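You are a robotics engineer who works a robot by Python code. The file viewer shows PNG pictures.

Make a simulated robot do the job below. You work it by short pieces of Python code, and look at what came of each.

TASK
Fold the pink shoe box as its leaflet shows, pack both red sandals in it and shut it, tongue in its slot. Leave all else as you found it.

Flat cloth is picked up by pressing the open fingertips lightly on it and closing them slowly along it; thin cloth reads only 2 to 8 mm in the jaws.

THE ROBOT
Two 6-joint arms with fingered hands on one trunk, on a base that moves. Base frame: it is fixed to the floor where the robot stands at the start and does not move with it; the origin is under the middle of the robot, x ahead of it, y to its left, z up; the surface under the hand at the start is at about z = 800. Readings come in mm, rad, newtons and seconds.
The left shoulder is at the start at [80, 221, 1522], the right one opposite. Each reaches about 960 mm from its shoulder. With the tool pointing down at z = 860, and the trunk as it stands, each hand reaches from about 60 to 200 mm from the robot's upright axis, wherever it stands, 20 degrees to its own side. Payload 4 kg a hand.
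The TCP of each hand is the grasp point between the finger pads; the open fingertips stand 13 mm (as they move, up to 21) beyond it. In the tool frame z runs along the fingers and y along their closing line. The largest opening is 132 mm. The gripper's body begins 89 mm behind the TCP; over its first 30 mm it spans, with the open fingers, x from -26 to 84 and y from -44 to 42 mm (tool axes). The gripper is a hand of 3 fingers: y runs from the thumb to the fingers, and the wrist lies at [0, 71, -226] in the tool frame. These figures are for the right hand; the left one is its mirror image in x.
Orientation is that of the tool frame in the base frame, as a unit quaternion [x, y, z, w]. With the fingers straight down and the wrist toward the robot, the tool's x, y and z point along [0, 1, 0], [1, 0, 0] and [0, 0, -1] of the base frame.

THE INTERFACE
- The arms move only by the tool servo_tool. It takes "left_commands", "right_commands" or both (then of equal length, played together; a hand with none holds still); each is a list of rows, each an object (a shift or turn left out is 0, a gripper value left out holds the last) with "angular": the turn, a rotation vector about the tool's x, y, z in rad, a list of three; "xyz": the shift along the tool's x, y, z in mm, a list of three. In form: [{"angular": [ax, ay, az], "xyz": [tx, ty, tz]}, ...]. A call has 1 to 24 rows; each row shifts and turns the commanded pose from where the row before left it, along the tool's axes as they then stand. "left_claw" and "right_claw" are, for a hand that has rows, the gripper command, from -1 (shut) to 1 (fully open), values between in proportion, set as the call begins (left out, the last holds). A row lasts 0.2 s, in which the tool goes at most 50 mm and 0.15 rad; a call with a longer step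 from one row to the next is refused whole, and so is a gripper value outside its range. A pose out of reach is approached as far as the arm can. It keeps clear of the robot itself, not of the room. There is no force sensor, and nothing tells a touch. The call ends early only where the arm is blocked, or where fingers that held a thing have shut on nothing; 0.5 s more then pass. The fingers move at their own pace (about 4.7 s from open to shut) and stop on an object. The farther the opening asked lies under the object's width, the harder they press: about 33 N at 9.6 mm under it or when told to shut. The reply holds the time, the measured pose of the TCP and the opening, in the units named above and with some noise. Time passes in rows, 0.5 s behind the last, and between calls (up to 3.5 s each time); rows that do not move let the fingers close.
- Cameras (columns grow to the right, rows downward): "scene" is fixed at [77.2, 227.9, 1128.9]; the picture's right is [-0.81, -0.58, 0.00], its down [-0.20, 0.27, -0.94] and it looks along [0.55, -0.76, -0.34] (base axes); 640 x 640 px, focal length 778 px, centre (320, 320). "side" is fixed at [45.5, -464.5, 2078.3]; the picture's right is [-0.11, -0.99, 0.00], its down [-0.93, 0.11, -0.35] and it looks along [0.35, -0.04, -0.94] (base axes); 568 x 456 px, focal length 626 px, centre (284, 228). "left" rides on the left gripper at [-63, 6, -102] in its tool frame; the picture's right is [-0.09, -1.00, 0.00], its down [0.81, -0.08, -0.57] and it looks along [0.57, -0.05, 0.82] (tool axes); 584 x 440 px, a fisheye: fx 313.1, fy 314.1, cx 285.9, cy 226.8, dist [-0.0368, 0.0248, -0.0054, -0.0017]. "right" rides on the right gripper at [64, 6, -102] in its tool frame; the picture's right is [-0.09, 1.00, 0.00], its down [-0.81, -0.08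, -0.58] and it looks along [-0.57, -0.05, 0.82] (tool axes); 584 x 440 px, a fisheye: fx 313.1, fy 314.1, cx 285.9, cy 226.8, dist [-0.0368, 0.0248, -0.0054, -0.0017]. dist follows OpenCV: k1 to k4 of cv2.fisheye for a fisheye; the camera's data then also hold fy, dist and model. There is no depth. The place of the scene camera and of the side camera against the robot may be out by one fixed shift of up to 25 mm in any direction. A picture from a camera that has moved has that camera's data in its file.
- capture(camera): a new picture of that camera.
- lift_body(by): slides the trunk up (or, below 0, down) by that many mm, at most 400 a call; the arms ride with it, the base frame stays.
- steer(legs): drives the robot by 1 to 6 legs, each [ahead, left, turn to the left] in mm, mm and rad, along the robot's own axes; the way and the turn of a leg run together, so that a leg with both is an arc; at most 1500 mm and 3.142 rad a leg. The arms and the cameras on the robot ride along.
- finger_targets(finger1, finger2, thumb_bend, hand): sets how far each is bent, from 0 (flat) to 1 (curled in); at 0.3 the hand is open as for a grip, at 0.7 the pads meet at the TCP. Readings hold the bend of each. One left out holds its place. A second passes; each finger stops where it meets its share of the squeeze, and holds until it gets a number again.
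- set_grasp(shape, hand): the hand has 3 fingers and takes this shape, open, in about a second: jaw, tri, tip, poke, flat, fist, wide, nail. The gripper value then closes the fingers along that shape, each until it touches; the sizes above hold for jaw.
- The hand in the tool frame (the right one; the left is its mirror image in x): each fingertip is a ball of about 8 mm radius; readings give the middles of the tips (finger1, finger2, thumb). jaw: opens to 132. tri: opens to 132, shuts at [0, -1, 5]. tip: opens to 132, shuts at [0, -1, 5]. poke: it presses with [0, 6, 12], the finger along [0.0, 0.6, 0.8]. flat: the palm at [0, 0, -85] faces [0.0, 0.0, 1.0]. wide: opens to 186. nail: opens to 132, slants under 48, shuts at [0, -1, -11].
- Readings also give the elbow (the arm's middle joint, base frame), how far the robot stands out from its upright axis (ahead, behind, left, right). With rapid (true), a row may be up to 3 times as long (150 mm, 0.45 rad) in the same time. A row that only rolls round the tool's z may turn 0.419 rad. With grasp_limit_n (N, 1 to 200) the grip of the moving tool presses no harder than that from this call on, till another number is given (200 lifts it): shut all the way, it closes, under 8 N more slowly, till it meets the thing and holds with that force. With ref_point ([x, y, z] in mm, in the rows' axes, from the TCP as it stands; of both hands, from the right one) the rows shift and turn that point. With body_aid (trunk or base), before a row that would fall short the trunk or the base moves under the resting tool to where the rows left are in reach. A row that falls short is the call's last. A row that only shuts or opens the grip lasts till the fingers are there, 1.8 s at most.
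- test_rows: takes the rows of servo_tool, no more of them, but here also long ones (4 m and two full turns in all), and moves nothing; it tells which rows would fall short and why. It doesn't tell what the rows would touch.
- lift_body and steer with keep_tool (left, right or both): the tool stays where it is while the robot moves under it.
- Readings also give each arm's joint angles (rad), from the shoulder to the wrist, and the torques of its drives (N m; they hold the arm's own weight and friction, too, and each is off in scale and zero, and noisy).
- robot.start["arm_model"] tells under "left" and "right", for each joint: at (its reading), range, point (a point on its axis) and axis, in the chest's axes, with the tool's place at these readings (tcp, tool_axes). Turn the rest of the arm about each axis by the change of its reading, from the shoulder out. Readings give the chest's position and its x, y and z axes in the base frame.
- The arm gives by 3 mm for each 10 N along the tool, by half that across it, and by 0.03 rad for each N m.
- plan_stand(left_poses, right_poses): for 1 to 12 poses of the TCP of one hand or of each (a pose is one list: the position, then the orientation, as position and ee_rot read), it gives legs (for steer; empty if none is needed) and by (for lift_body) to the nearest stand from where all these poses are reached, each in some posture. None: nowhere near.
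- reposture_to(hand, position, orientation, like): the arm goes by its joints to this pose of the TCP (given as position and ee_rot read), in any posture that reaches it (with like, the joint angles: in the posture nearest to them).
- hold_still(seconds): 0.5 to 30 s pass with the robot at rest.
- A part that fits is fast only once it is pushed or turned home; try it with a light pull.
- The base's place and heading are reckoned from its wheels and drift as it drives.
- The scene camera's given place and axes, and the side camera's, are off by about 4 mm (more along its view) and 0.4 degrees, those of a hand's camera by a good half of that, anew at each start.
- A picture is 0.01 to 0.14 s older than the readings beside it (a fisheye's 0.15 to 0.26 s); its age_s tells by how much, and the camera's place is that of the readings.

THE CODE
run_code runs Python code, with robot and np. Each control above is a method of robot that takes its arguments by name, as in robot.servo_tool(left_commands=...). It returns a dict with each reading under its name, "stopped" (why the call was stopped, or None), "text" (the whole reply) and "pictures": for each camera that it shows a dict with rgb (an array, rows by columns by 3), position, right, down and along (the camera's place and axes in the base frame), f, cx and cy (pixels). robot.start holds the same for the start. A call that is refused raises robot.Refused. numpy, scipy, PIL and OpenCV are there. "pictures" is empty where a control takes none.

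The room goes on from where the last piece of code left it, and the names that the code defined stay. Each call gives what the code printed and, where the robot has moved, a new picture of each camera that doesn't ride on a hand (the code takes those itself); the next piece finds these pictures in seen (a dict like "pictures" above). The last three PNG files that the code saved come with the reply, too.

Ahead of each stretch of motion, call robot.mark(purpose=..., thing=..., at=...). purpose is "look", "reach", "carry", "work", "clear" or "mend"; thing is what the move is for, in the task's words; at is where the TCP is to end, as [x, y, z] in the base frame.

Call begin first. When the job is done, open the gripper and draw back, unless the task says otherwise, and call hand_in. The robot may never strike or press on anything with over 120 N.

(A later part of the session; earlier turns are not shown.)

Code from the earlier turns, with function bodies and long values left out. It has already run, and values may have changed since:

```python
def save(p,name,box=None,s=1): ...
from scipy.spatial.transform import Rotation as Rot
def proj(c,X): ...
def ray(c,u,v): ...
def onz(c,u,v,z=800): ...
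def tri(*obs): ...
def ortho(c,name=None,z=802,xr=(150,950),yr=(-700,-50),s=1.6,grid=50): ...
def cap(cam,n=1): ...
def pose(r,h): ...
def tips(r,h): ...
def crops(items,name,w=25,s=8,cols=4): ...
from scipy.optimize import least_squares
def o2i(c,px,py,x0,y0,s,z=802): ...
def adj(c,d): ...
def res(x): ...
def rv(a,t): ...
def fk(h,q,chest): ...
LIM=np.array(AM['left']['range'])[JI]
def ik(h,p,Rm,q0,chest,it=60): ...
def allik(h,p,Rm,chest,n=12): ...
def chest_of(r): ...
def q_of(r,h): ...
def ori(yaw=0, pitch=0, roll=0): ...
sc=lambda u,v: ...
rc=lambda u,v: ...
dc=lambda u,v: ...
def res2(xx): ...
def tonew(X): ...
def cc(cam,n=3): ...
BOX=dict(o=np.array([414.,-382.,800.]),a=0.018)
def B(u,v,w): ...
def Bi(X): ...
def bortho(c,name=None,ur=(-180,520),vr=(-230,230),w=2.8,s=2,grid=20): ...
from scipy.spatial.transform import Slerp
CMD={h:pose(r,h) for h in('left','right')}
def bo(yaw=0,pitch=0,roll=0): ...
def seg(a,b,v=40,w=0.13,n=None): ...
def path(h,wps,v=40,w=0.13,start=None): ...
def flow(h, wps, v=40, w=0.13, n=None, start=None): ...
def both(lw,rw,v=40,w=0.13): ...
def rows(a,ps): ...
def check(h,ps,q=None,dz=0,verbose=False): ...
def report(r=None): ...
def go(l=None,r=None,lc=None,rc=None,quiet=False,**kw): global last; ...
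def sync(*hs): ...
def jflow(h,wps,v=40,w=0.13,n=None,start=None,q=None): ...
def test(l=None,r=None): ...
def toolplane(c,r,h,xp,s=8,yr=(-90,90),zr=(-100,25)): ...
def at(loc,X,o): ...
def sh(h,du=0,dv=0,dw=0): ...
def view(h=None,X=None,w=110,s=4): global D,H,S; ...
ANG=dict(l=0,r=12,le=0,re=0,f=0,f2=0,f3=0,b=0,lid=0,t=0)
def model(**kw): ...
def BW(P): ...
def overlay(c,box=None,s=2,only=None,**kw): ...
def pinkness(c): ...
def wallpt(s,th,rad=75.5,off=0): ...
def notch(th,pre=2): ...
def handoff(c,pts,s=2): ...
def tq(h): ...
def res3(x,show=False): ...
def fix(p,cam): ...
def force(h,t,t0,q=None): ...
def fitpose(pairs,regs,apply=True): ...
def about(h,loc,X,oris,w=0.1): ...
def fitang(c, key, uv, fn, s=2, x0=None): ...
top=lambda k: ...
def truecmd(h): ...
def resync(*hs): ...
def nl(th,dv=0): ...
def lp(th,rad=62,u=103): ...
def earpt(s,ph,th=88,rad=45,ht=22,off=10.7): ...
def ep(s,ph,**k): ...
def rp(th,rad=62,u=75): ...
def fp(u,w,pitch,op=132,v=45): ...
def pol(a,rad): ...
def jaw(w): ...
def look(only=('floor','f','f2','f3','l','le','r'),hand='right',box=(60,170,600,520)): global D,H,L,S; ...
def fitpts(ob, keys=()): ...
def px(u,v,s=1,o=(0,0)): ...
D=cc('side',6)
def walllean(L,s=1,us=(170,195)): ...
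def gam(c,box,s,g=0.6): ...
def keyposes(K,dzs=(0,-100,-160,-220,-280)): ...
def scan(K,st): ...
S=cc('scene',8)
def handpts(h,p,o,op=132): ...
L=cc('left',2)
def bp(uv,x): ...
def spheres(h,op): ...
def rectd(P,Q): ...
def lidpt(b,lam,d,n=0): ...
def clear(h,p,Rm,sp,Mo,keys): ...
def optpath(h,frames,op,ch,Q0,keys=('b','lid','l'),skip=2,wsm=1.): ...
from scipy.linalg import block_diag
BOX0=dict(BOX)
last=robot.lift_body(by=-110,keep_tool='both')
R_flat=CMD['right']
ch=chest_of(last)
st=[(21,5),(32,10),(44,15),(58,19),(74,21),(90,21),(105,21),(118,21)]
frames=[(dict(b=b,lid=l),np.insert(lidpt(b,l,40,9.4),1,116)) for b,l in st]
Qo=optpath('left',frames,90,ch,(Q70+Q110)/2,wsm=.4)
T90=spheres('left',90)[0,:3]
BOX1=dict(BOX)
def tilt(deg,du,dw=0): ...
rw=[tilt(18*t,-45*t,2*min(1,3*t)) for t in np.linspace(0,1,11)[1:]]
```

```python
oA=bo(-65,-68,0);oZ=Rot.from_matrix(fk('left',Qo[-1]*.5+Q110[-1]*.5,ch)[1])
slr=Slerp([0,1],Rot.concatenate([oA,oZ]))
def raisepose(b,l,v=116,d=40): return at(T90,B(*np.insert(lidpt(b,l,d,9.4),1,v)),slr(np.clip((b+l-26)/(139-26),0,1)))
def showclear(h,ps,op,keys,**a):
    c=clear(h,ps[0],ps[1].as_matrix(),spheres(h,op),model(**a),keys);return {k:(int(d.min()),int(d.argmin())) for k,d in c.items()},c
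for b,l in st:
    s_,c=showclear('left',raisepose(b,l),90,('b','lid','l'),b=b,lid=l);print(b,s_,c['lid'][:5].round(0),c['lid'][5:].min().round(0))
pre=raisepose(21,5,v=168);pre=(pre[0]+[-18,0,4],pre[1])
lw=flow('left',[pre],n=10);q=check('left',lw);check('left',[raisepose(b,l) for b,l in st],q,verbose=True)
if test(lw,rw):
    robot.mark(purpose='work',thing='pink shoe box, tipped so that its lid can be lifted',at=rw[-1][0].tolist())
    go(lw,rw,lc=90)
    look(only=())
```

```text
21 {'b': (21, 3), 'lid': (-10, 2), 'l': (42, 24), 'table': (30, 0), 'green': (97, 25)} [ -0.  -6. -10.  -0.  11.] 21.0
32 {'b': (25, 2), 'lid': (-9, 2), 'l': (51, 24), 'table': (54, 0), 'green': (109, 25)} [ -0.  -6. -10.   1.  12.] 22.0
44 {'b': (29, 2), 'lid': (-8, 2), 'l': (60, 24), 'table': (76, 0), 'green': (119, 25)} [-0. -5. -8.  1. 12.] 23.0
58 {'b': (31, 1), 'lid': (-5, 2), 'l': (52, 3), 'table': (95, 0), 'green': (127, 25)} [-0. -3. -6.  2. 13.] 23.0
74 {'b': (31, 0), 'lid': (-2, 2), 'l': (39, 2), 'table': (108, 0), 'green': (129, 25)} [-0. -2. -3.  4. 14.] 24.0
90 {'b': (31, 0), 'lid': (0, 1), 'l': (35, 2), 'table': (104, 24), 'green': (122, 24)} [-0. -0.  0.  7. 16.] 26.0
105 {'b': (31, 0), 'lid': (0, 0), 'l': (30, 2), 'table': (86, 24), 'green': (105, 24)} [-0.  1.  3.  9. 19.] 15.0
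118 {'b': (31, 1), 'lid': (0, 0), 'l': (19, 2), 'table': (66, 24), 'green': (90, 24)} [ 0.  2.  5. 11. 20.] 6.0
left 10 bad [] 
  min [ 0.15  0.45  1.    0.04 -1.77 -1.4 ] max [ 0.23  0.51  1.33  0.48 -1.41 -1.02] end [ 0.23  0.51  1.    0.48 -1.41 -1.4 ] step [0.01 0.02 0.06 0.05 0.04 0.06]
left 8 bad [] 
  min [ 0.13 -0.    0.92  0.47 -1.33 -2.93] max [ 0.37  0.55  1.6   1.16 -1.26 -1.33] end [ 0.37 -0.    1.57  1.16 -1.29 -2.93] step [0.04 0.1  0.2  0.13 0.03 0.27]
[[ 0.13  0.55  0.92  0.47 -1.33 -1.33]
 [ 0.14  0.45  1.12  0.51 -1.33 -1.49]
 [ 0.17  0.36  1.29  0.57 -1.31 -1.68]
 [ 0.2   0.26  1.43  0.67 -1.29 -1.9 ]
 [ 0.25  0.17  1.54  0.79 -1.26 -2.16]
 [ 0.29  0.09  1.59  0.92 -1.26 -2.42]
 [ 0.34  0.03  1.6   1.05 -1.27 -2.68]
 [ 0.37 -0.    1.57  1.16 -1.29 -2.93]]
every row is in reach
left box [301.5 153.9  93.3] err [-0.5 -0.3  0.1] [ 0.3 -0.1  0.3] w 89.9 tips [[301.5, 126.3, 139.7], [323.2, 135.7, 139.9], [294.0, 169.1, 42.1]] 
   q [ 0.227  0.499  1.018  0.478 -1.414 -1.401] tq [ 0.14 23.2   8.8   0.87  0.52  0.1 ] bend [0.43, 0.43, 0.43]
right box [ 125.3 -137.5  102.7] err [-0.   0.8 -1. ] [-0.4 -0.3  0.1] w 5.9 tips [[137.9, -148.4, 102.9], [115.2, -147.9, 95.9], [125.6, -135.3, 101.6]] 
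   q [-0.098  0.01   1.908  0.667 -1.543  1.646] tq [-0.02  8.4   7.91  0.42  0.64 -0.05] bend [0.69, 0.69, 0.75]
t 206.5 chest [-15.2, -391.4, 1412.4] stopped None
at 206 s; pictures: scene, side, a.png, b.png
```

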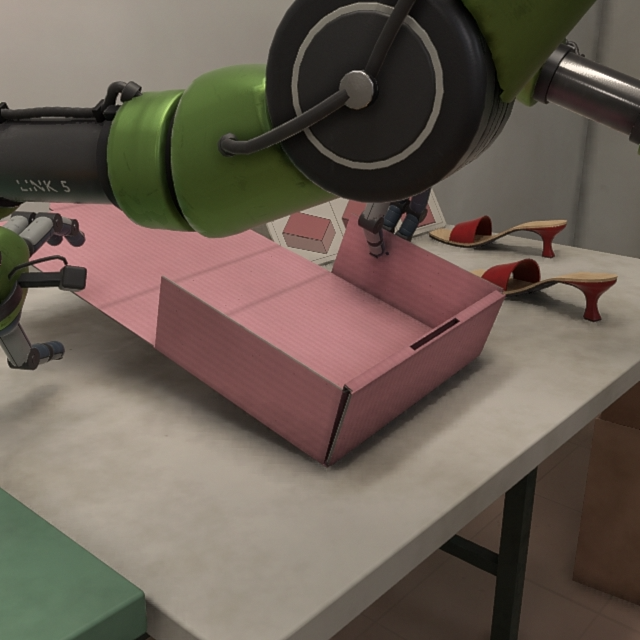

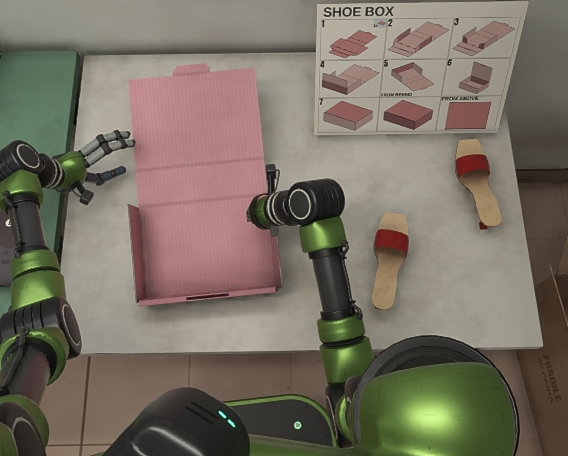

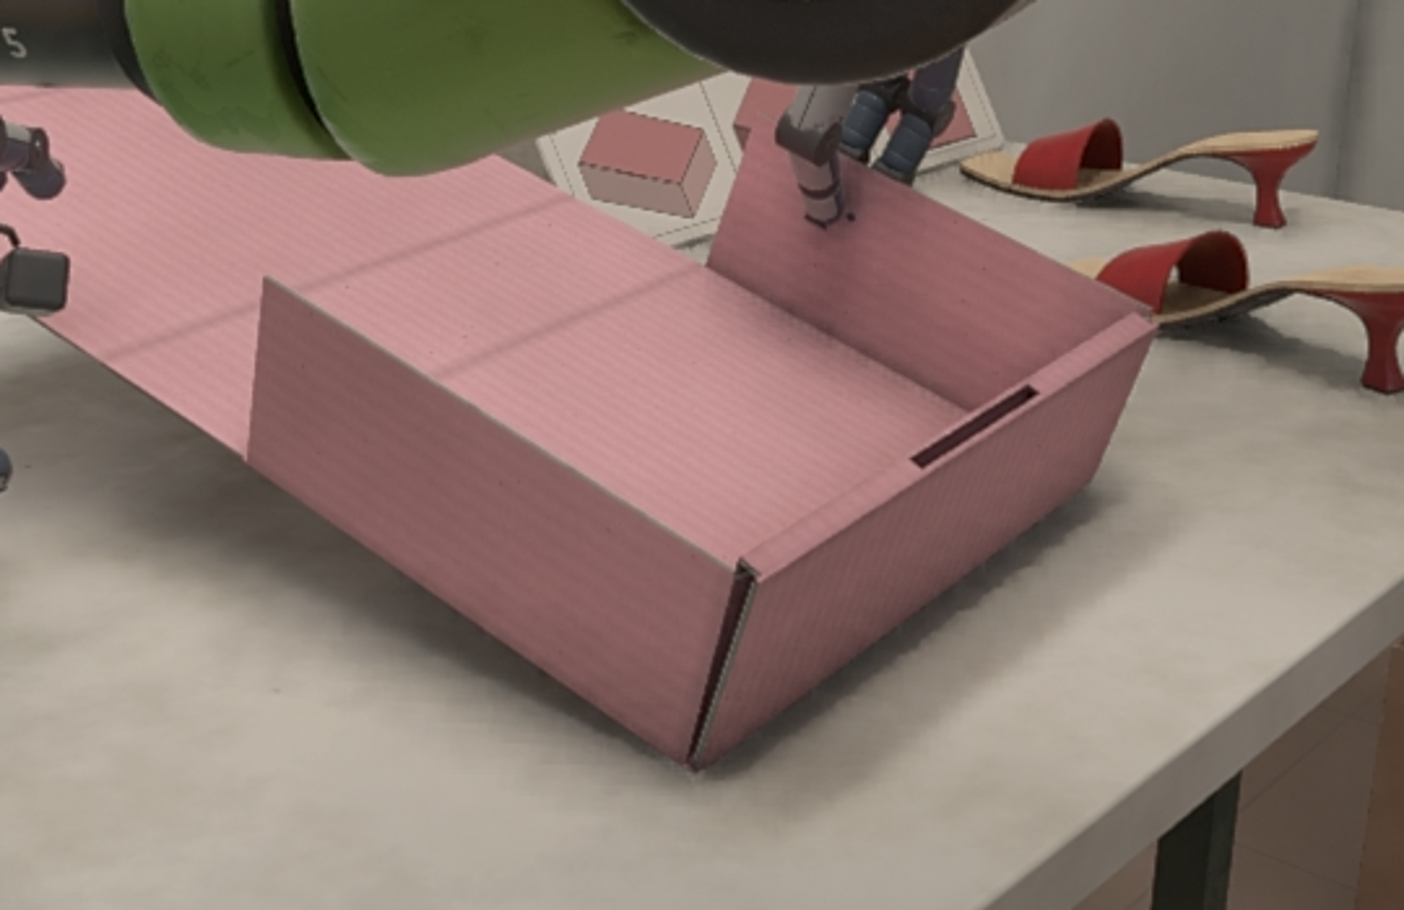

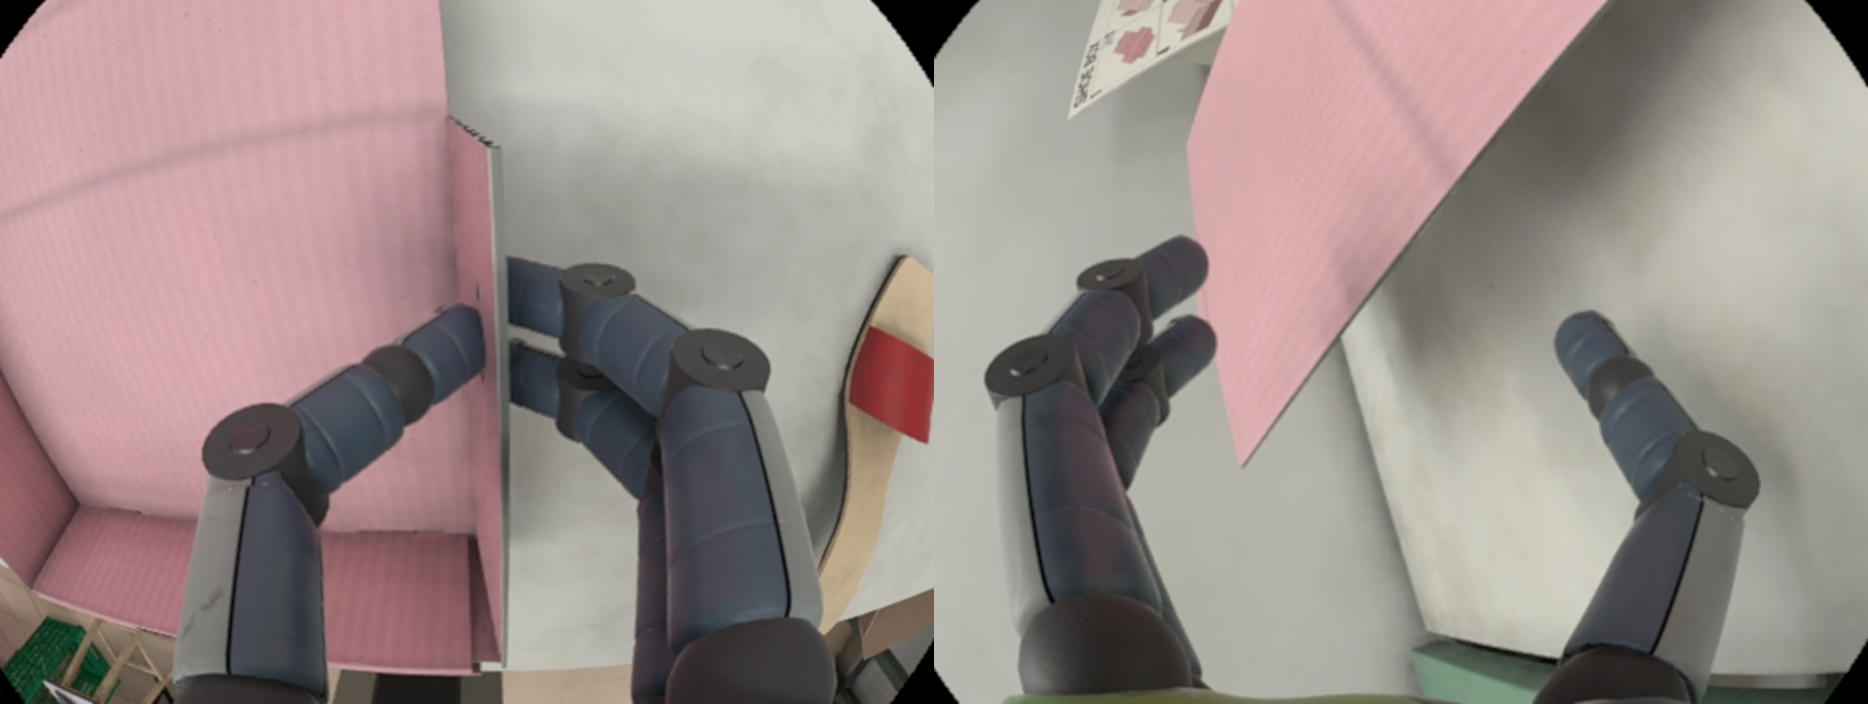

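```python
print('lid corners',Bi(tri((D,129,79),(L,(1243-934)/1.6-.5,466/1.6-.5))[0]),Bi(tri((D,257,68),(L,(1187-934)/1.6-.5,148/1.6-.5))[0]),Bi(onz(S,327,465,801)))
oA=bo(-68,-78,0);slr=Slerp([0,1],Rot.concatenate([oA,oZ]))
tg=raisepose(18,4);print(showclear('left',tg,90,('b','lid','l'),b=18,lid=4))
lw=flow('left',[tg],n=5);check('left',lw)
rw=[CMD['right']]*2+[tilt(a,-45,1) for a in(16,14,12,10,8.5,7.5)]
if test(lw,rw):
    robot.mark(purpose='reach',thing='lid of the pink shoe box',at=lw[-1][0].tolist())
    go(lw,rw)
    look(only=('floor',))
```

```text
lid corners [466.653 127.559 124.7  ] [ 457.432 -145.651  134.7  ] [  5.234 136.463   1.   ]
({'b': (19, 3), 'lid': (-7, 2), 'l': (34, 24), 'table': (23, 0), 'green': (68, 25)}, {'b': array([ 31.69 ,  26.449,  21.385,  19.878,  22.226,  27.547,  39.032,  52.91 , 115.853, 117.628, 119.691, 119.958, 120.48 , 121.783, 116.04 , 112.122, 106.848,
       109.614, 112.632, 113.65 , 114.861, 116.31 , 110.327, 106.238,  89.554,  73.333, 140.941, 183.889]), 'lid': array([  0.   ,  -3.812,  -7.173,   0.381,  10.547,  20.631,  33.576,  48.462,  70.073,  75.543,  81.012,  84.312,  87.819,  92.037,  90.768,  91.557,  78.409,
        83.878,  89.348,  92.648,  96.049,  99.489,  96.856,  96.105,  93.348,  69.764, 137.833, 181.508]), 'l': array([108.1  , 100.978,  94.865,  90.894,  87.91 ,  86.173,  85.404,  85.774, 143.041, 138.017, 133.943, 130.194, 127.155, 125.051, 118.321, 113.27 , 126.816,
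       121.298, 116.823, 112.604, 109.174, 106.803,  99.033,  93.129,  34.961,  66.116, 113.362, 147.435]), 'table': array([ 23.618,  23.822,  24.027,  25.015,  26.034,  27.023,  38.713,  50.758, 127.301, 131.581, 135.862, 137.819, 139.835, 141.792, 134.976, 127.954, 127.301,
       131.581, 135.862, 137.819, 139.835, 141.792, 134.976, 127.954,  92.781,  63.446, 117.968, 142.894]), 'green': array([180.779, 169.214, 157.65 , 147.731, 137.52 , 127.624, 118.47 , 110.418, 217.568, 210.321, 203.472, 196.402, 189.37 , 182.816, 168.159, 153.112, 228.395,
       220.93 , 213.831, 206.562, 199.299, 192.493, 177.736, 162.566, 137.604,  68.447,  93.311, 108.475])})
left 5 bad [] 
  min [ 0.18  0.52  0.7   0.52 -1.38 -1.57] max [ 0.21  0.61  0.95  0.69 -1.23 -1.42] end [ 0.18  0.61  0.7   0.69 -1.23 -1.57] step [0.01 0.03 0.08 0.05 0.04 0.05]
every row is in reach
left box [317.1 110.7  82.9] err [-0.5  0.6 -1.6] [ 0.2 -0.1  0. ] w 90.1 tips [[312.5, 91.0, 133.0], [334.7, 99.2, 133.2], [314.0, 117.7, 29.5]] 
   q [ 0.188  0.593  0.73   0.686 -1.244 -1.566] tq [-0.22 24.9   7.59  1.06  0.26  0.08] bend [0.43, 0.43, 0.43]
right box [ 140.6 -137.6   76.4] err [-1.2  0.7 -1.5] [-0.2 -0.2  0.1] w 6.1 tips [[153.0, -148.5, 74.3], [129.2, -148.8, 72.0], [140.7, -135.4, 75.3]] 
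   q [-0.086  0.15   1.693  0.686 -1.63   1.709] tq [-0.43 10.94  7.43  0.49  0.3   0.12] bend [0.69, 0.69, 0.75]
t 209.0 chest [-16.1, -393.0, 1411.7] stopped None
at 209 s; pictures: scene, side, a.png, b.png
```

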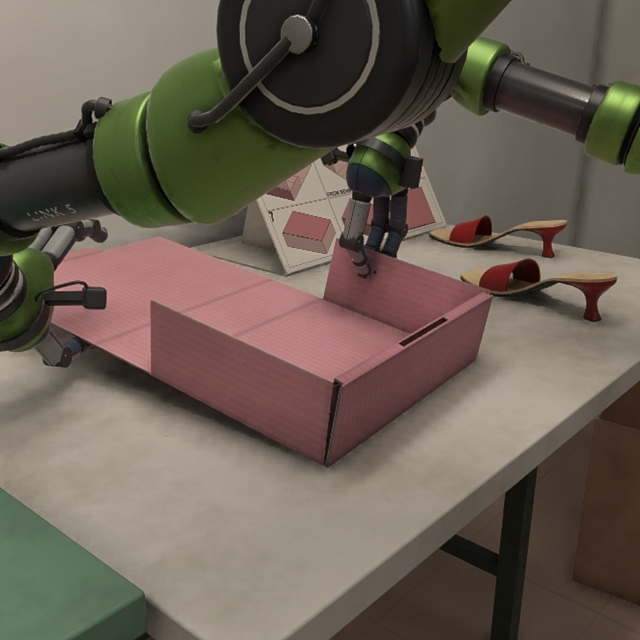

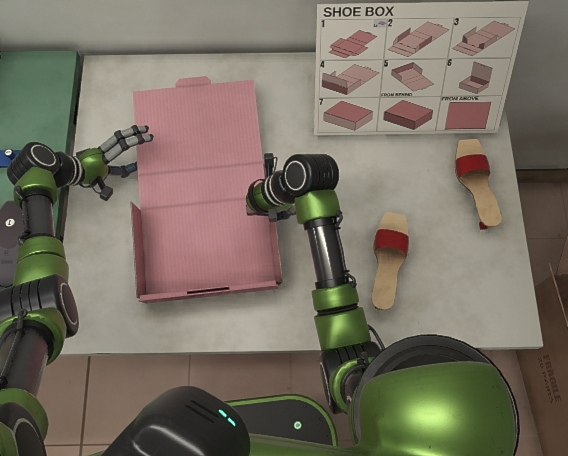

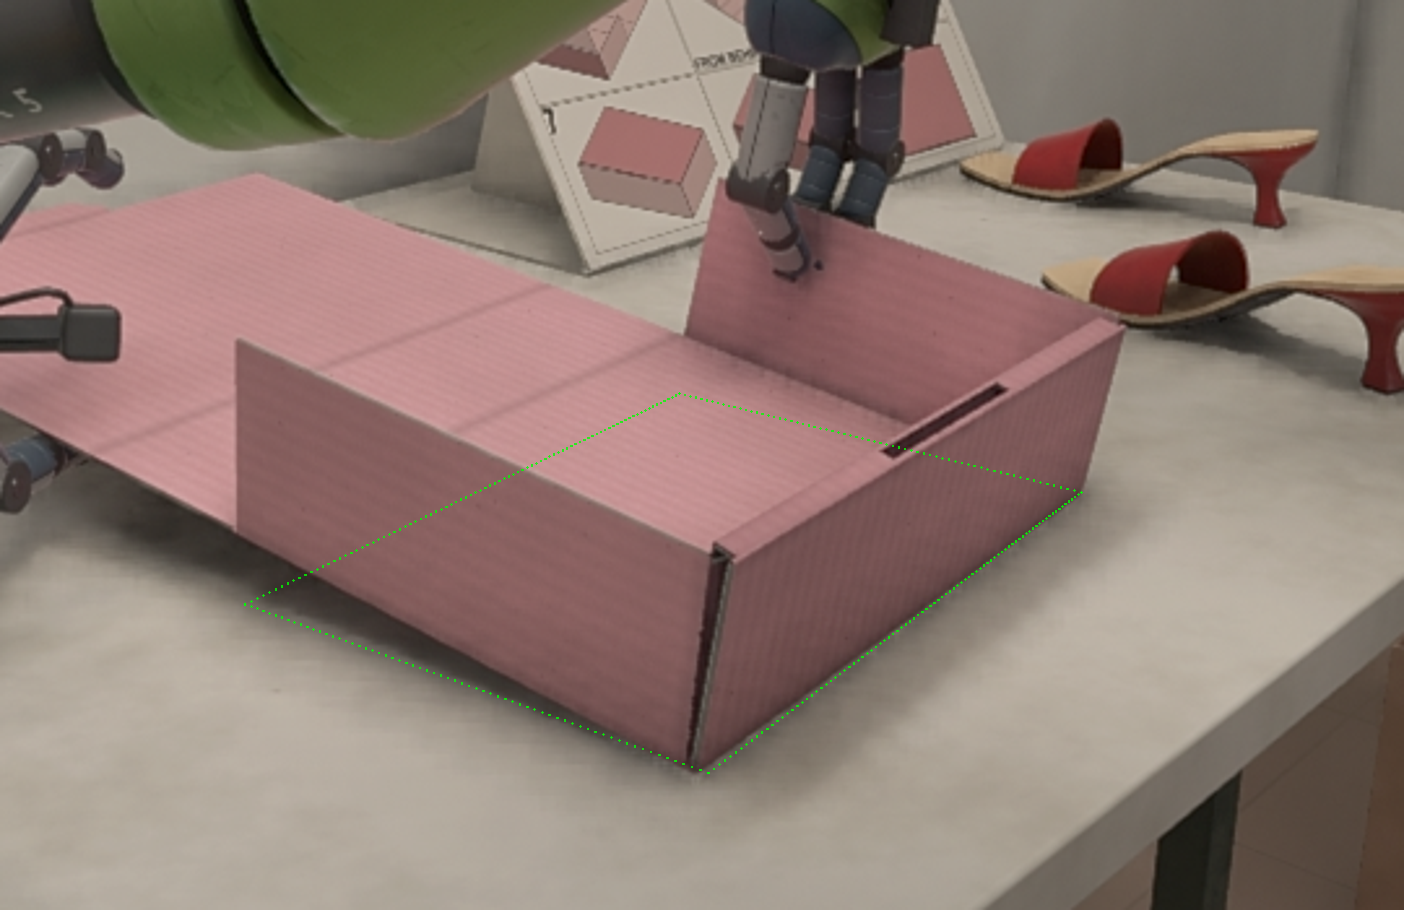

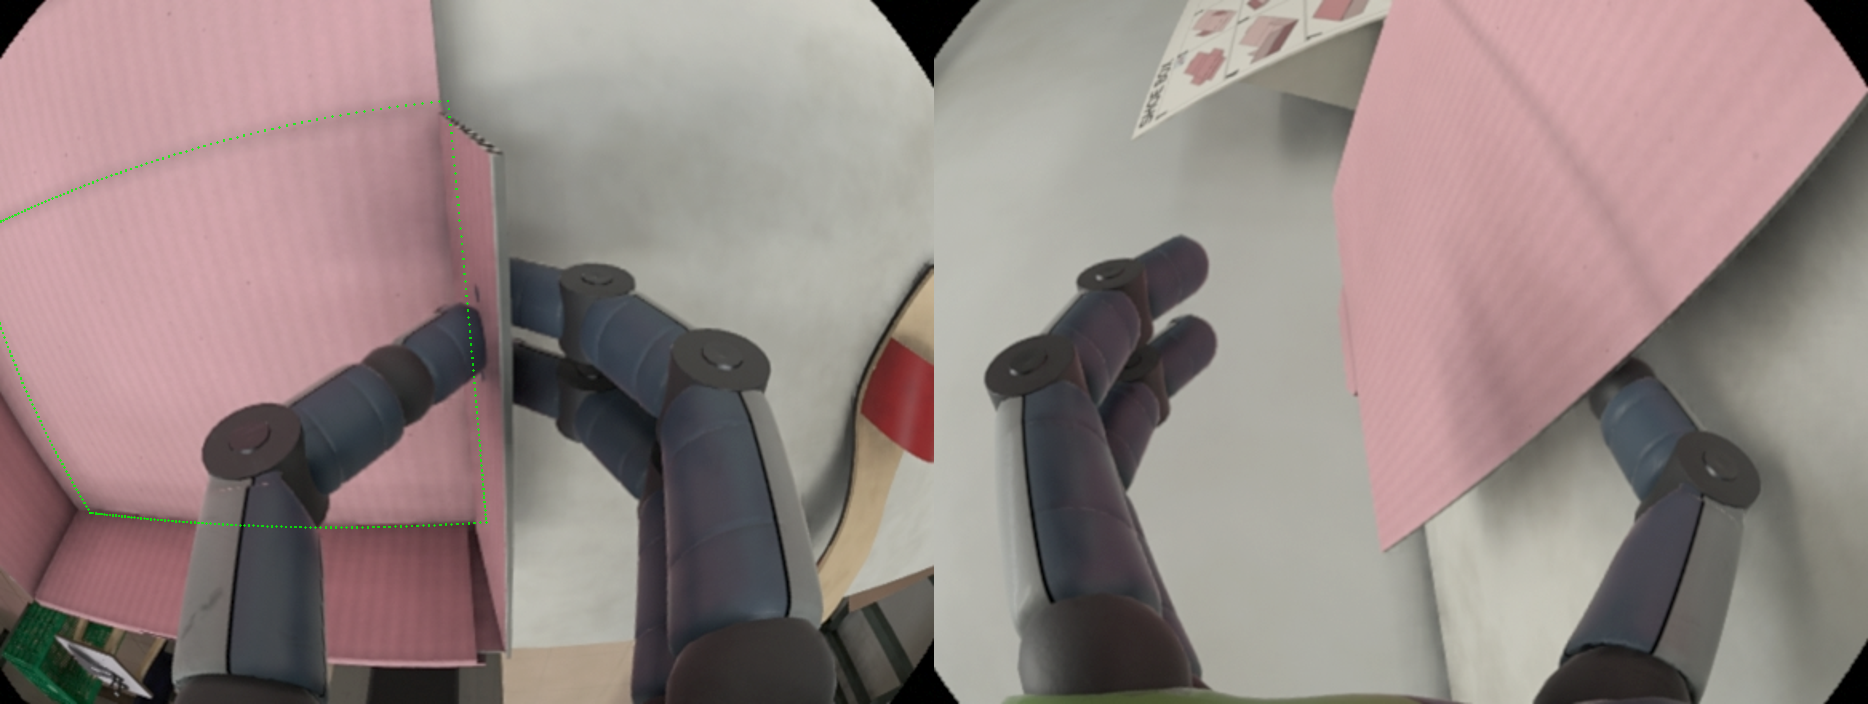

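```python
BOX['o']=np.array([383.,-370.5,800]);BOX['a']=-0.006
oA=bo(-68,-88,0);slr=Slerp([0,1],Rot.concatenate([oA,oZ]))
tg=at(T90,B(303,103,37),oA);print(showclear('left',tg,90,('b','lid','l'),b=23,lid=4)[0])
lw=flow('left',[tg],n=3);q=check('left',lw)
st=[(24,4),(34,8),(46,12),(60,15),(74,16),(88,16),(102,16),(113,16)]
check('left',[raisepose(b,l,105,30) for b,l in st],q)
pin=(B(72,15,14),bo(-118,12));print(showclear('right',pin,16,('b','lid','f3','f2','floor'),b=113,lid=16)[0])
rw=flow('right',[(B(136,-135,120),bo(-90,0,-7)),(B(115,-90,125),bo(-97,3,-4)),(B(84,-10,85),bo(-112,9)),(B(72,15,36),pin[1])],v=35);check('right',rw+[pin])
print(CMD['right'][1].apply([0,0,1]),bo(-90,0,-7).apply([0,0,1]))
```

```text
{'b': (4, 4), 'lid': (-6, 3), 'l': (24, 24), 'table': (22, 5), 'green': (65, 25)}
left 3 bad [] 
  min [ 0.19  0.61  0.57  0.76 -1.22 -1.75] max [ 0.2   0.63  0.66  0.9  -1.19 -1.63] end [ 0.2   0.63  0.57  0.9  -1.19 -1.75] step [0.01 0.01 0.05 0.07 0.01 0.07]
left 8 bad [] 
  min [ 0.21  0.04  0.59  0.89 -1.26 -2.78] max [ 0.31  0.62  1.53  1.11 -1.2  -1.76] end [ 0.31  0.04  1.53  1.11 -1.24 -2.78] step [0.02 0.11 0.24 0.06 0.03 0.19]
{'b': (47, 24), 'lid': (-29, 27), 'f3': (16, 22), 'f2': (16, 23), 'floor': (-4, 8), 'table': (-2, 8), 'green': (283, 5)}
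right 9 bad [] 
  min [-0.43 -0.02  1.59  0.61 -1.86  1.84] max [-0.07  0.31  1.81  0.75 -0.94  2.34] end [-0.43 -0.02  1.65  0.63 -0.94  2.3 ] step [0.07 0.07 0.1  0.05 0.17 0.1 ]
[ 0.131  0.002 -0.991] [-0.122  0.001 -0.993]
at 209 s; pictures: none, as the robot has not moved
```

```python
for a in((-135,8,10),(-140,12,8),(-140,14,12),(-145,16,10)):
    pin=(B(74,15,16),bo(*a));print(a,showclear('right',pin,16,('b','lid','f3','f2','floor'),b=113,lid=16)[0],allik('right',*pin,chest_of(last),6))
pin=(B(74,15,16),bo(-140,14,12))
rw=flow('right',[(B(136,-135,120),bo(-90,0,7)),(B(115,-90,128),bo(-102,4,8)),(B(88,-10,88),bo(-130,11,11)),(B(75,15,42),pin[1])],v=35);check('right',rw+[pin])
if test(lw) and test(r=rw):
    go(l=lw,quiet=True)
    robot.mark(purpose='reach',thing='floor of the pink shoe box',at=pin[0].tolist())
    go(r=[CMD['right']]*2+rw,rc=20)
    look(only=('floor',))
```

```text
(-135, 8, 10) {'b': (63, 5), 'lid': (2, 24), 'f3': (3, 22), 'f2': (4, 23), 'floor': (-3, 16), 'table': (0, 16), 'green': (280, 5)} [array([-0.62, -0.04,  1.69, -0.02, -0.8 ,  2.94])]
(-140, 12, 8) {'b': (62, 5), 'lid': (10, 25), 'f3': (0, 23), 'f2': (0, 23), 'floor': (-4, 16), 'table': (-1, 16), 'green': (285, 5)} []
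(-140, 14, 12) {'b': (66, 5), 'lid': (15, 24), 'f3': (-4, 23), 'f2': (-4, 23), 'floor': (-5, 16), 'table': (-2, 16), 'green': (284, 5)} []
(-145, 16, 10) {'b': (64, 5), 'lid': (19, 25), 'f3': (-6, 23), 'f2': (-6, 23), 'floor': (-5, 16), 'table': (-2, 16), 'green': (289, 5)} [array([-0.67, -0.1 ,  1.71, -0.32, -0.65, -2.96]), array([-0.67, -0.1 ,  1.71,  2.83,  0.65,  0.18])]
right 10 bad [(8, 0.141), (9, 0.169)] 
  min [-0.67 -0.09  1.71 -0.22 -1.7   1.78] max [-0.08  0.17  1.95  0.69 -0.68  3.  ] end [-0.67 -0.09  1.71 -0.22 -0.68  3.  ] step [0.09 0.05 0.09 0.22 0.15 0.23]
every row is in reach
right hand would fall short: row 9 (row 9: joint 6 at its end (1 is at the shoulder); short by 15.0 mm and 0.052 rad; the last pose is in reach with the trunk moved by 50.0 mm; with body_aid the robot looks for a place from which the rows are in reach)
at 209 s; pictures: scene, side
```

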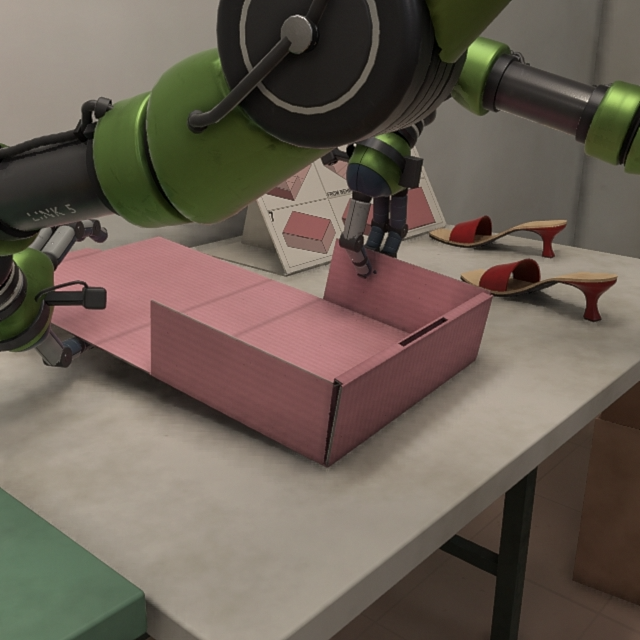

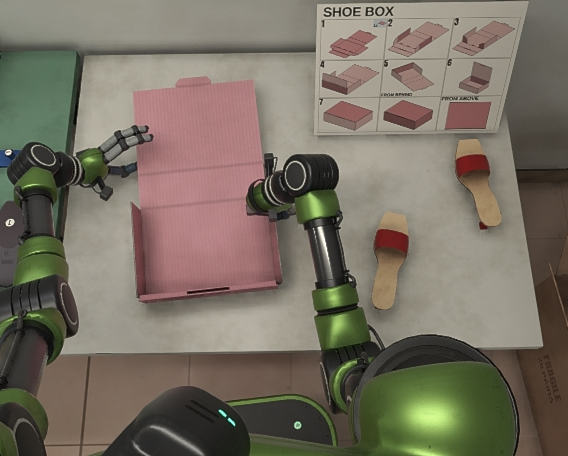

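```python
import itertools
sp=spheres('right',10);Mo=model(b=113,lid=16);res=[]
for y,pi,ro,u in itertools.product((-125,-115,-105,-95,-80,0,60,90,120,150),(-30,-20,-10,0,8,16),(-30,-22,-14,-6,0,10,16,22,28),(60,70,80,90)):
    o=bo(y,pi,ro);p=B(u,0,16);c=clear('right',p,o.as_matrix(),sp,Mo,('b','lid','f3','f2'))
    res.append((min(c['lid'].min(),c['f3'].min()*1.5,c['f2'].min()*1.5),y,pi,ro,u,int(c['lid'].min()),int(c['lid'].argmin()),int(c['f3'].min())))
res.sort(reverse=True)
for y in(-125,-115,-105,-95,-80,0,60,90,120,150):
    for r_ in [a for a in res if a[1]==y][:2]: print(r_[1:],[q for q in allik('right',B(r_[4],0,16),bo(*r_[1:4]),chest_of(last),5) if q[4]<0])
```

```text
(-125, 16, 22, 90, 5, 24, 6) [array([-0.6 , -0.13,  1.7 ,  0.02, -0.53,  2.69])]
(-125, 8, 28, 90, 2, 24, 5) [array([-0.69, -0.08,  1.67, -0.25, -0.66,  2.85])]
(-115, 16, 22, 80, 7, 24, 0) [array([-0.54, -0.16,  1.73,  0.4 , -0.58,  2.24])]
(-115, 16, 10, 70, 0, 24, 3) [array([-0.44, -0.12,  1.73,  0.64, -0.8 ,  2.15])]
(-105, 8, 28, 80, 3, 24, 0) [array([-0.57, -0.14,  1.73,  0.36, -0.69,  2.08])]
(-105, 16, 22, 80, 1, 24, 5) [array([-0.46, -0.15,  1.72,  0.69, -0.72,  1.88])]
(-95, 16, 22, 70, 2, 24, 3) [array([-0.4 , -0.15,  1.72,  0.86, -0.88,  1.64])]
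(-95, -10, 22, 60, 3, 24, 1) [array([-0.63, -0.04,  1.72,  0.22, -1.09,  2.08])]
(-80, -10, 22, 60, 4, 27, 2) [array([-0.57, -0.05,  1.73,  0.4 , -1.19,  1.74])]
(-80, 0, 28, 70, 4, 24, 0) [array([-0.47, -0.12,  1.74,  0.63, -1.05,  1.54])]
(0, 8, 16, 60, -14, 26, 3) []
(0, 8, -14, 60, -15, 25, 3) []
(60, -20, -22, 70, -6, 27, -4) [array([-0.72,  0.11,  1.55, -0.42, -1.91, -0.22])]
(60, 16, -30, 60, -8, 27, -3) []
(90, 16, -22, 70, 7, 27, 3) [array([-0.87,  0.29,  1.2 , -0.94, -1.98, -0.77])]
(90, -10, -22, 60, 11, 27, 2) [array([-0.74,  0.07,  1.6 , -0.62, -1.78, -0.75])]
(120, 16, -14, 80, 17, 25, 5) [array([-0.84,  0.16,  1.41, -1.  , -1.65, -1.23])]
(120, 8, -14, 80, 4, 27, 9) [array([-0.78,  0.13,  1.49, -0.87, -1.61, -1.28])]
(150, 16, 0, 80, 5, 25, 6) [array([-0.81,  0.11,  1.48, -0.96, -1.39, -1.72])]
(150, 8, -14, 80, 5, 25, 5) [array([-0.7 , -0.01,  1.65, -0.75, -1.19, -1.71])]
at 209 s; pictures: none, as the robot has not moved
```

```python
pin=(B(68,15,19),bo(-95,-10,22));print(showclear('right',pin,20,('b','lid','f3','f2','floor'),b=110,lid=14)[0])
rw=flow('right',[(B(136,-135,122),bo(-90,0,7)),(B(118,-90,130),bo(-91,-3,11)),(B(86,-10,95),bo(-94,-8,19)),(B(72,15,48),pin[1])],v=35);check('right',rw+[pin])
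if test(lw) and test(r=rw):
    go(l=lw,quiet=True)
    robot.mark(purpose='reach',thing='floor of the pink shoe box',at=pin[0].tolist())
    go(r=[CMD['right']]*2+rw,rc=20)
    look(only=('floor',))
```

```text
{'b': (86, 24), 'lid': (8, 24), 'f3': (9, 25), 'f2': (9, 25), 'floor': (0, 0), 'table': (3, 0), 'green': (261, 5)}
right 9 bad [] 
  min [-0.65  0.    1.68  0.2  -1.7   1.78] max [-0.08  0.17  1.91  0.69 -1.09  2.11] end [-0.65  0.    1.68  0.21 -1.09  2.1 ] step [0.1  0.03 0.09 0.09 0.1  0.07]
every row is in reach
every row is in reach
left box [301.8 105.5  88.8] err [-0.1 -0.2 -1.3] [0.3 0.2 0. ] w 92.2 tips [[294.1, 94.1, 141.0], [316.2, 102.3, 141.3], [301.8, 103.9, 34.9]] 
   q [ 0.204  0.602  0.616  0.892 -1.206 -1.728] tq [ 0.46 24.59  7.29  1.25  0.12 -0.06] bend [0.43, 0.43, 0.42]
right box [71.6 16.  46.8] err [-0.4  1.  -1.2] [-0.2 -0.6  0.1] w 20.7 tips [[83.1, -2.6, 50.5], [60.8, -3.5, 41.0], [74.4, 32.7, 40.0]] 
   q [-0.656  0.005  1.758  0.188 -1.162  2.122] tq [-0.06  7.63  7.87  0.1   0.69  0.06] bend [0.64, 0.64, 0.64]
t 213.6 chest [-16.0, -392.6, 1411.8] stopped None
at 214 s; pictures: scene, side, a.png, b.png
```

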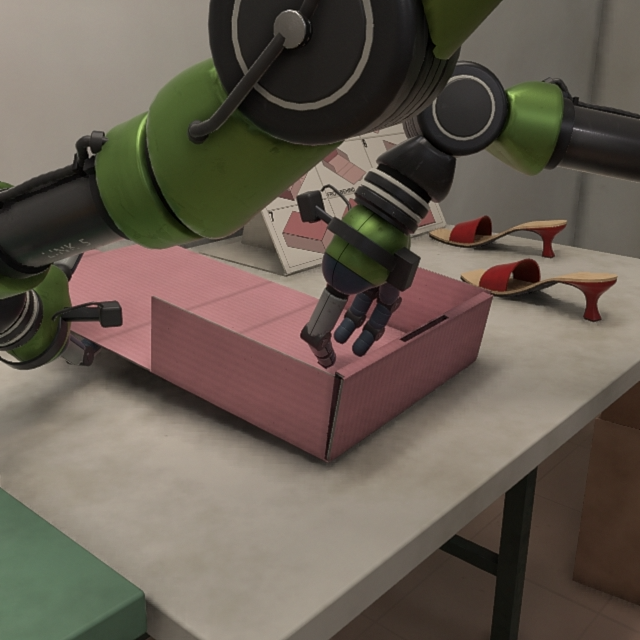

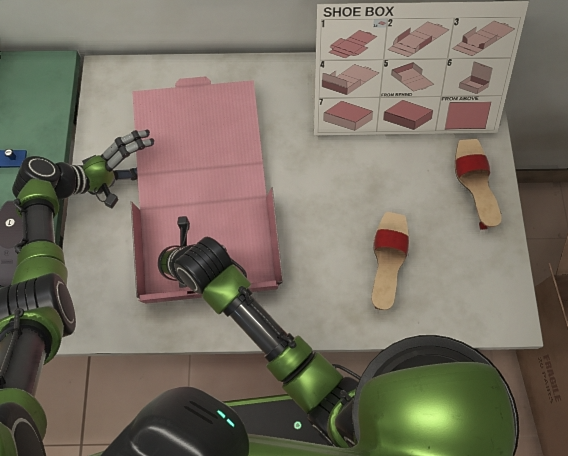

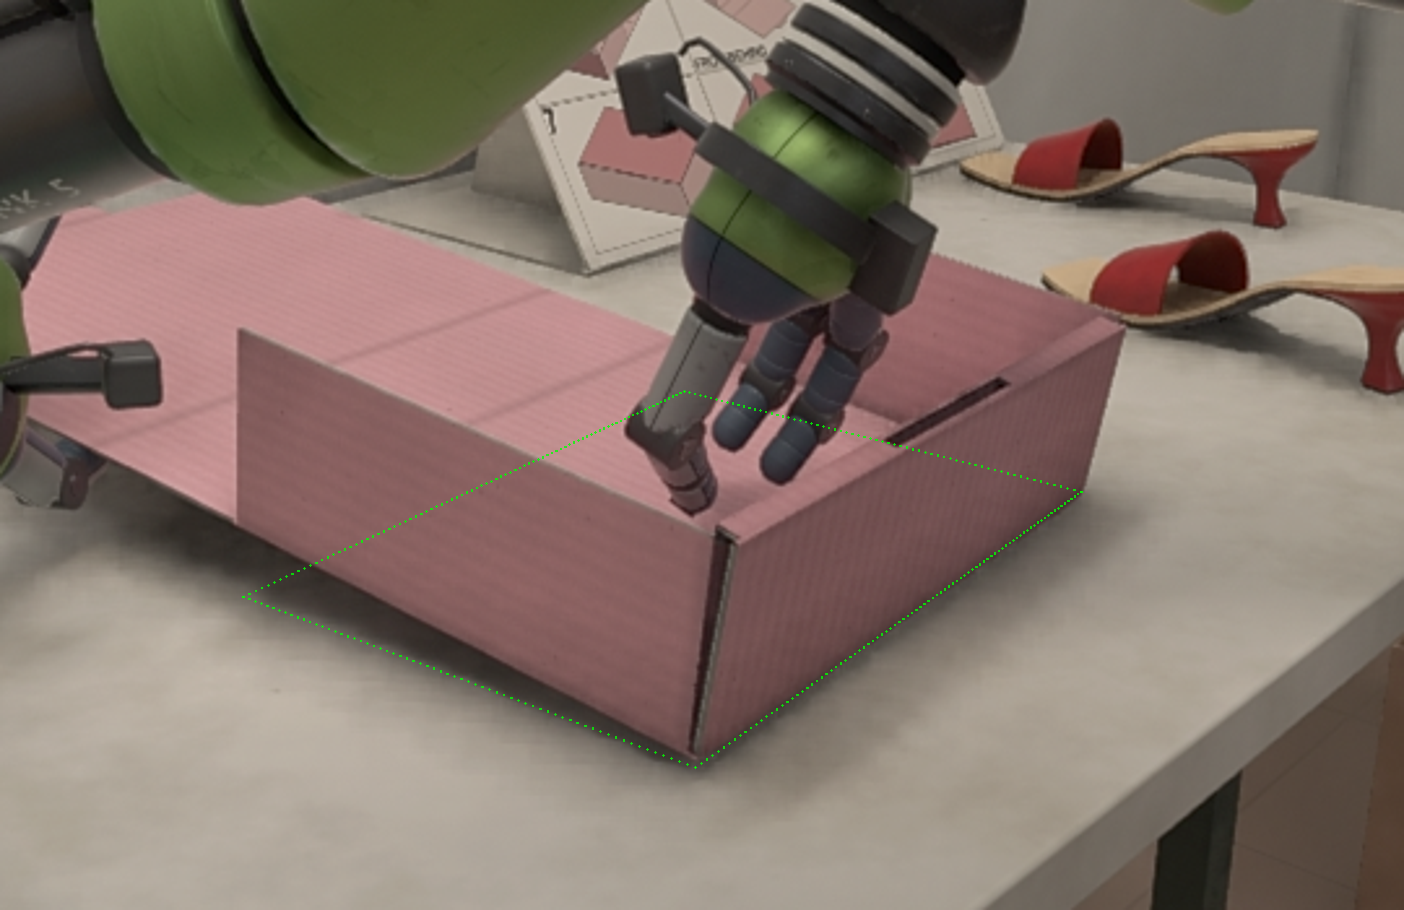

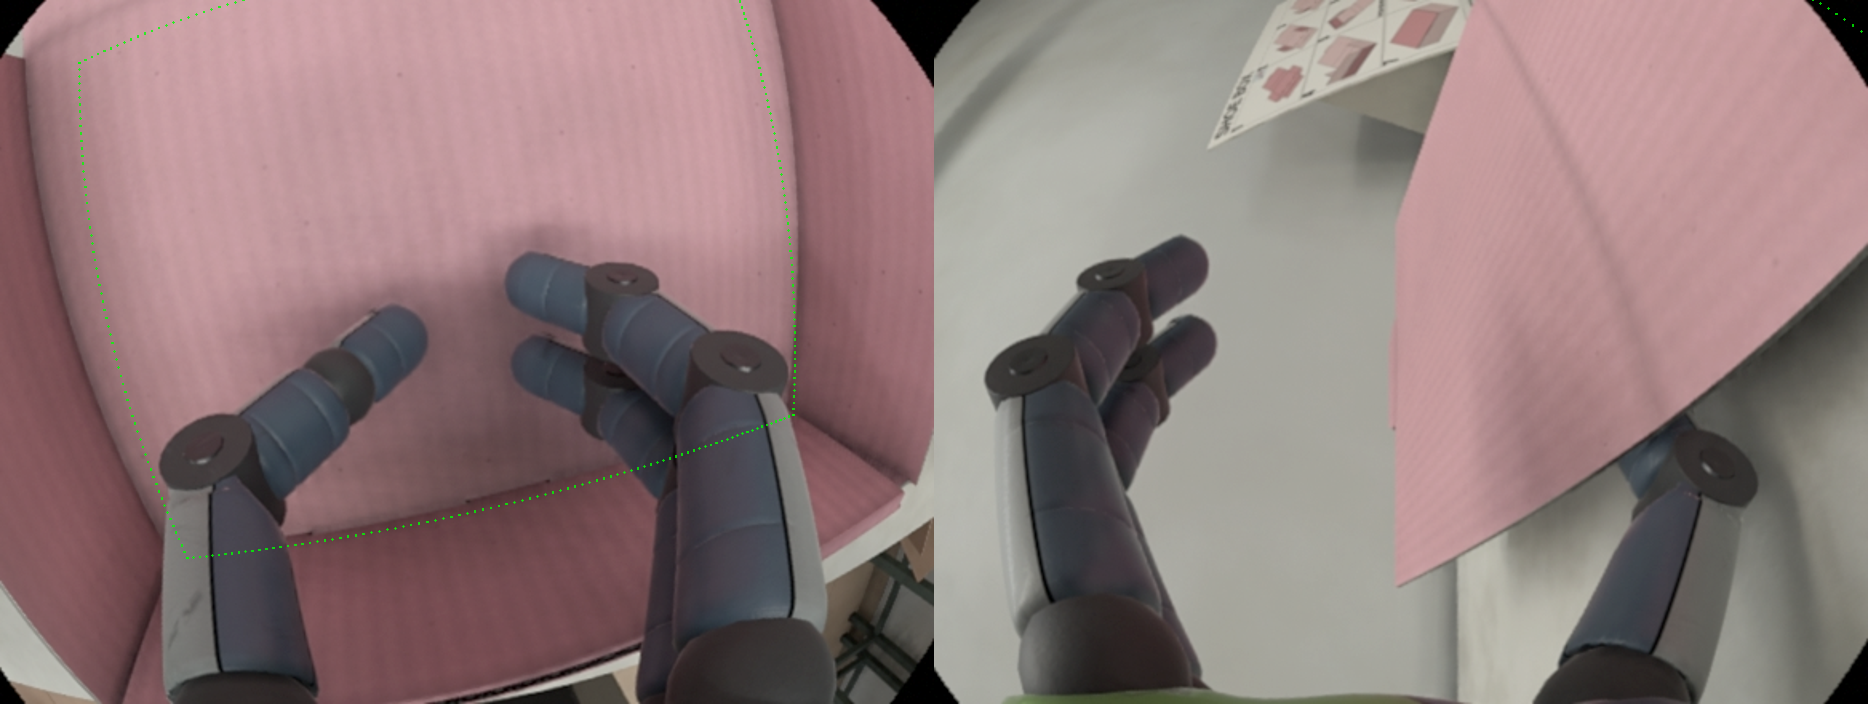

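```python
p,o=pose(last,'right');d=ray(S,900/2.6+60,313/2.6+170);c=S['position']
for y in(-40,-30,-20,0,15):
    dl=o.inv().apply(d);cl=o.inv().apply(c-p);t=(y-cl[1])/dl[1];print((cl+t*dl).round(0),Bi(c+t*d).round(0)+[-4,0,-29])
```

```text
[ -63.  -40. -137.] [-38.  83. 112.]
[ -59.  -30. -129.] [-32.  71. 107.]
[ -54.  -20. -121.] [-25.  60. 103.]
[ -45.   -0. -104.] [-13.  37.  95.]
[-39.  15. -91.] [-3. 20. 89.]
at 214 s; pictures: none, as the robot has not moved
```

```python
t0=tq('right');tl0=tq('left')
tg=(B(69,15,13),pin[1])
robot.mark(purpose='work',thing='floor of the pink shoe box, held down',at=tg[0].tolist())
go(r=path('right',[tg],v=7))
print(force('right',tq('right'),t0),force('left',tq('left'),tl0))
ANG.update(b=20,lid=5,l=85,r=82,f=89)
look(only=('floor','b','lid','l','r','f'))
```

```text
left box [300.7 105.6  87.9] err [-1.2 -0.1 -2.2] [0.1 0.1 0.2] w 91.0 tips [[293.0, 94.3, 140.2], [315.1, 102.5, 140.4], [301.8, 104.0, 33.1]] 
   q [ 0.204  0.604  0.606  0.899 -1.203 -1.735] tq [ 0.89 27.84  9.2   2.18  0.03  0.13] bend [0.43, 0.43, 0.43]
right box [72.1 18.6 20. ] err [3.1 3.6 7. ] [ 0.7 -1.1  0.2] w 20.3 tips [[83.6, 0.0, 23.5], [61.4, -0.8, 13.8], [74.5, 33.0, 14.9]] 
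   q [-0.656 -0.003  1.684  0.204 -1.065  2.101] tq [ 0.05 -0.58  0.69  0.65 -1.41  0.68] bend [0.64, 0.64, 0.64]
t 215.5 chest [-16.7, -392.6, 1411.4] stopped None
[ 2.6  1.9 14.6] [-0.5 -0.7 -4.8]
at 216 s; pictures: scene, side, a.png, b.png
```

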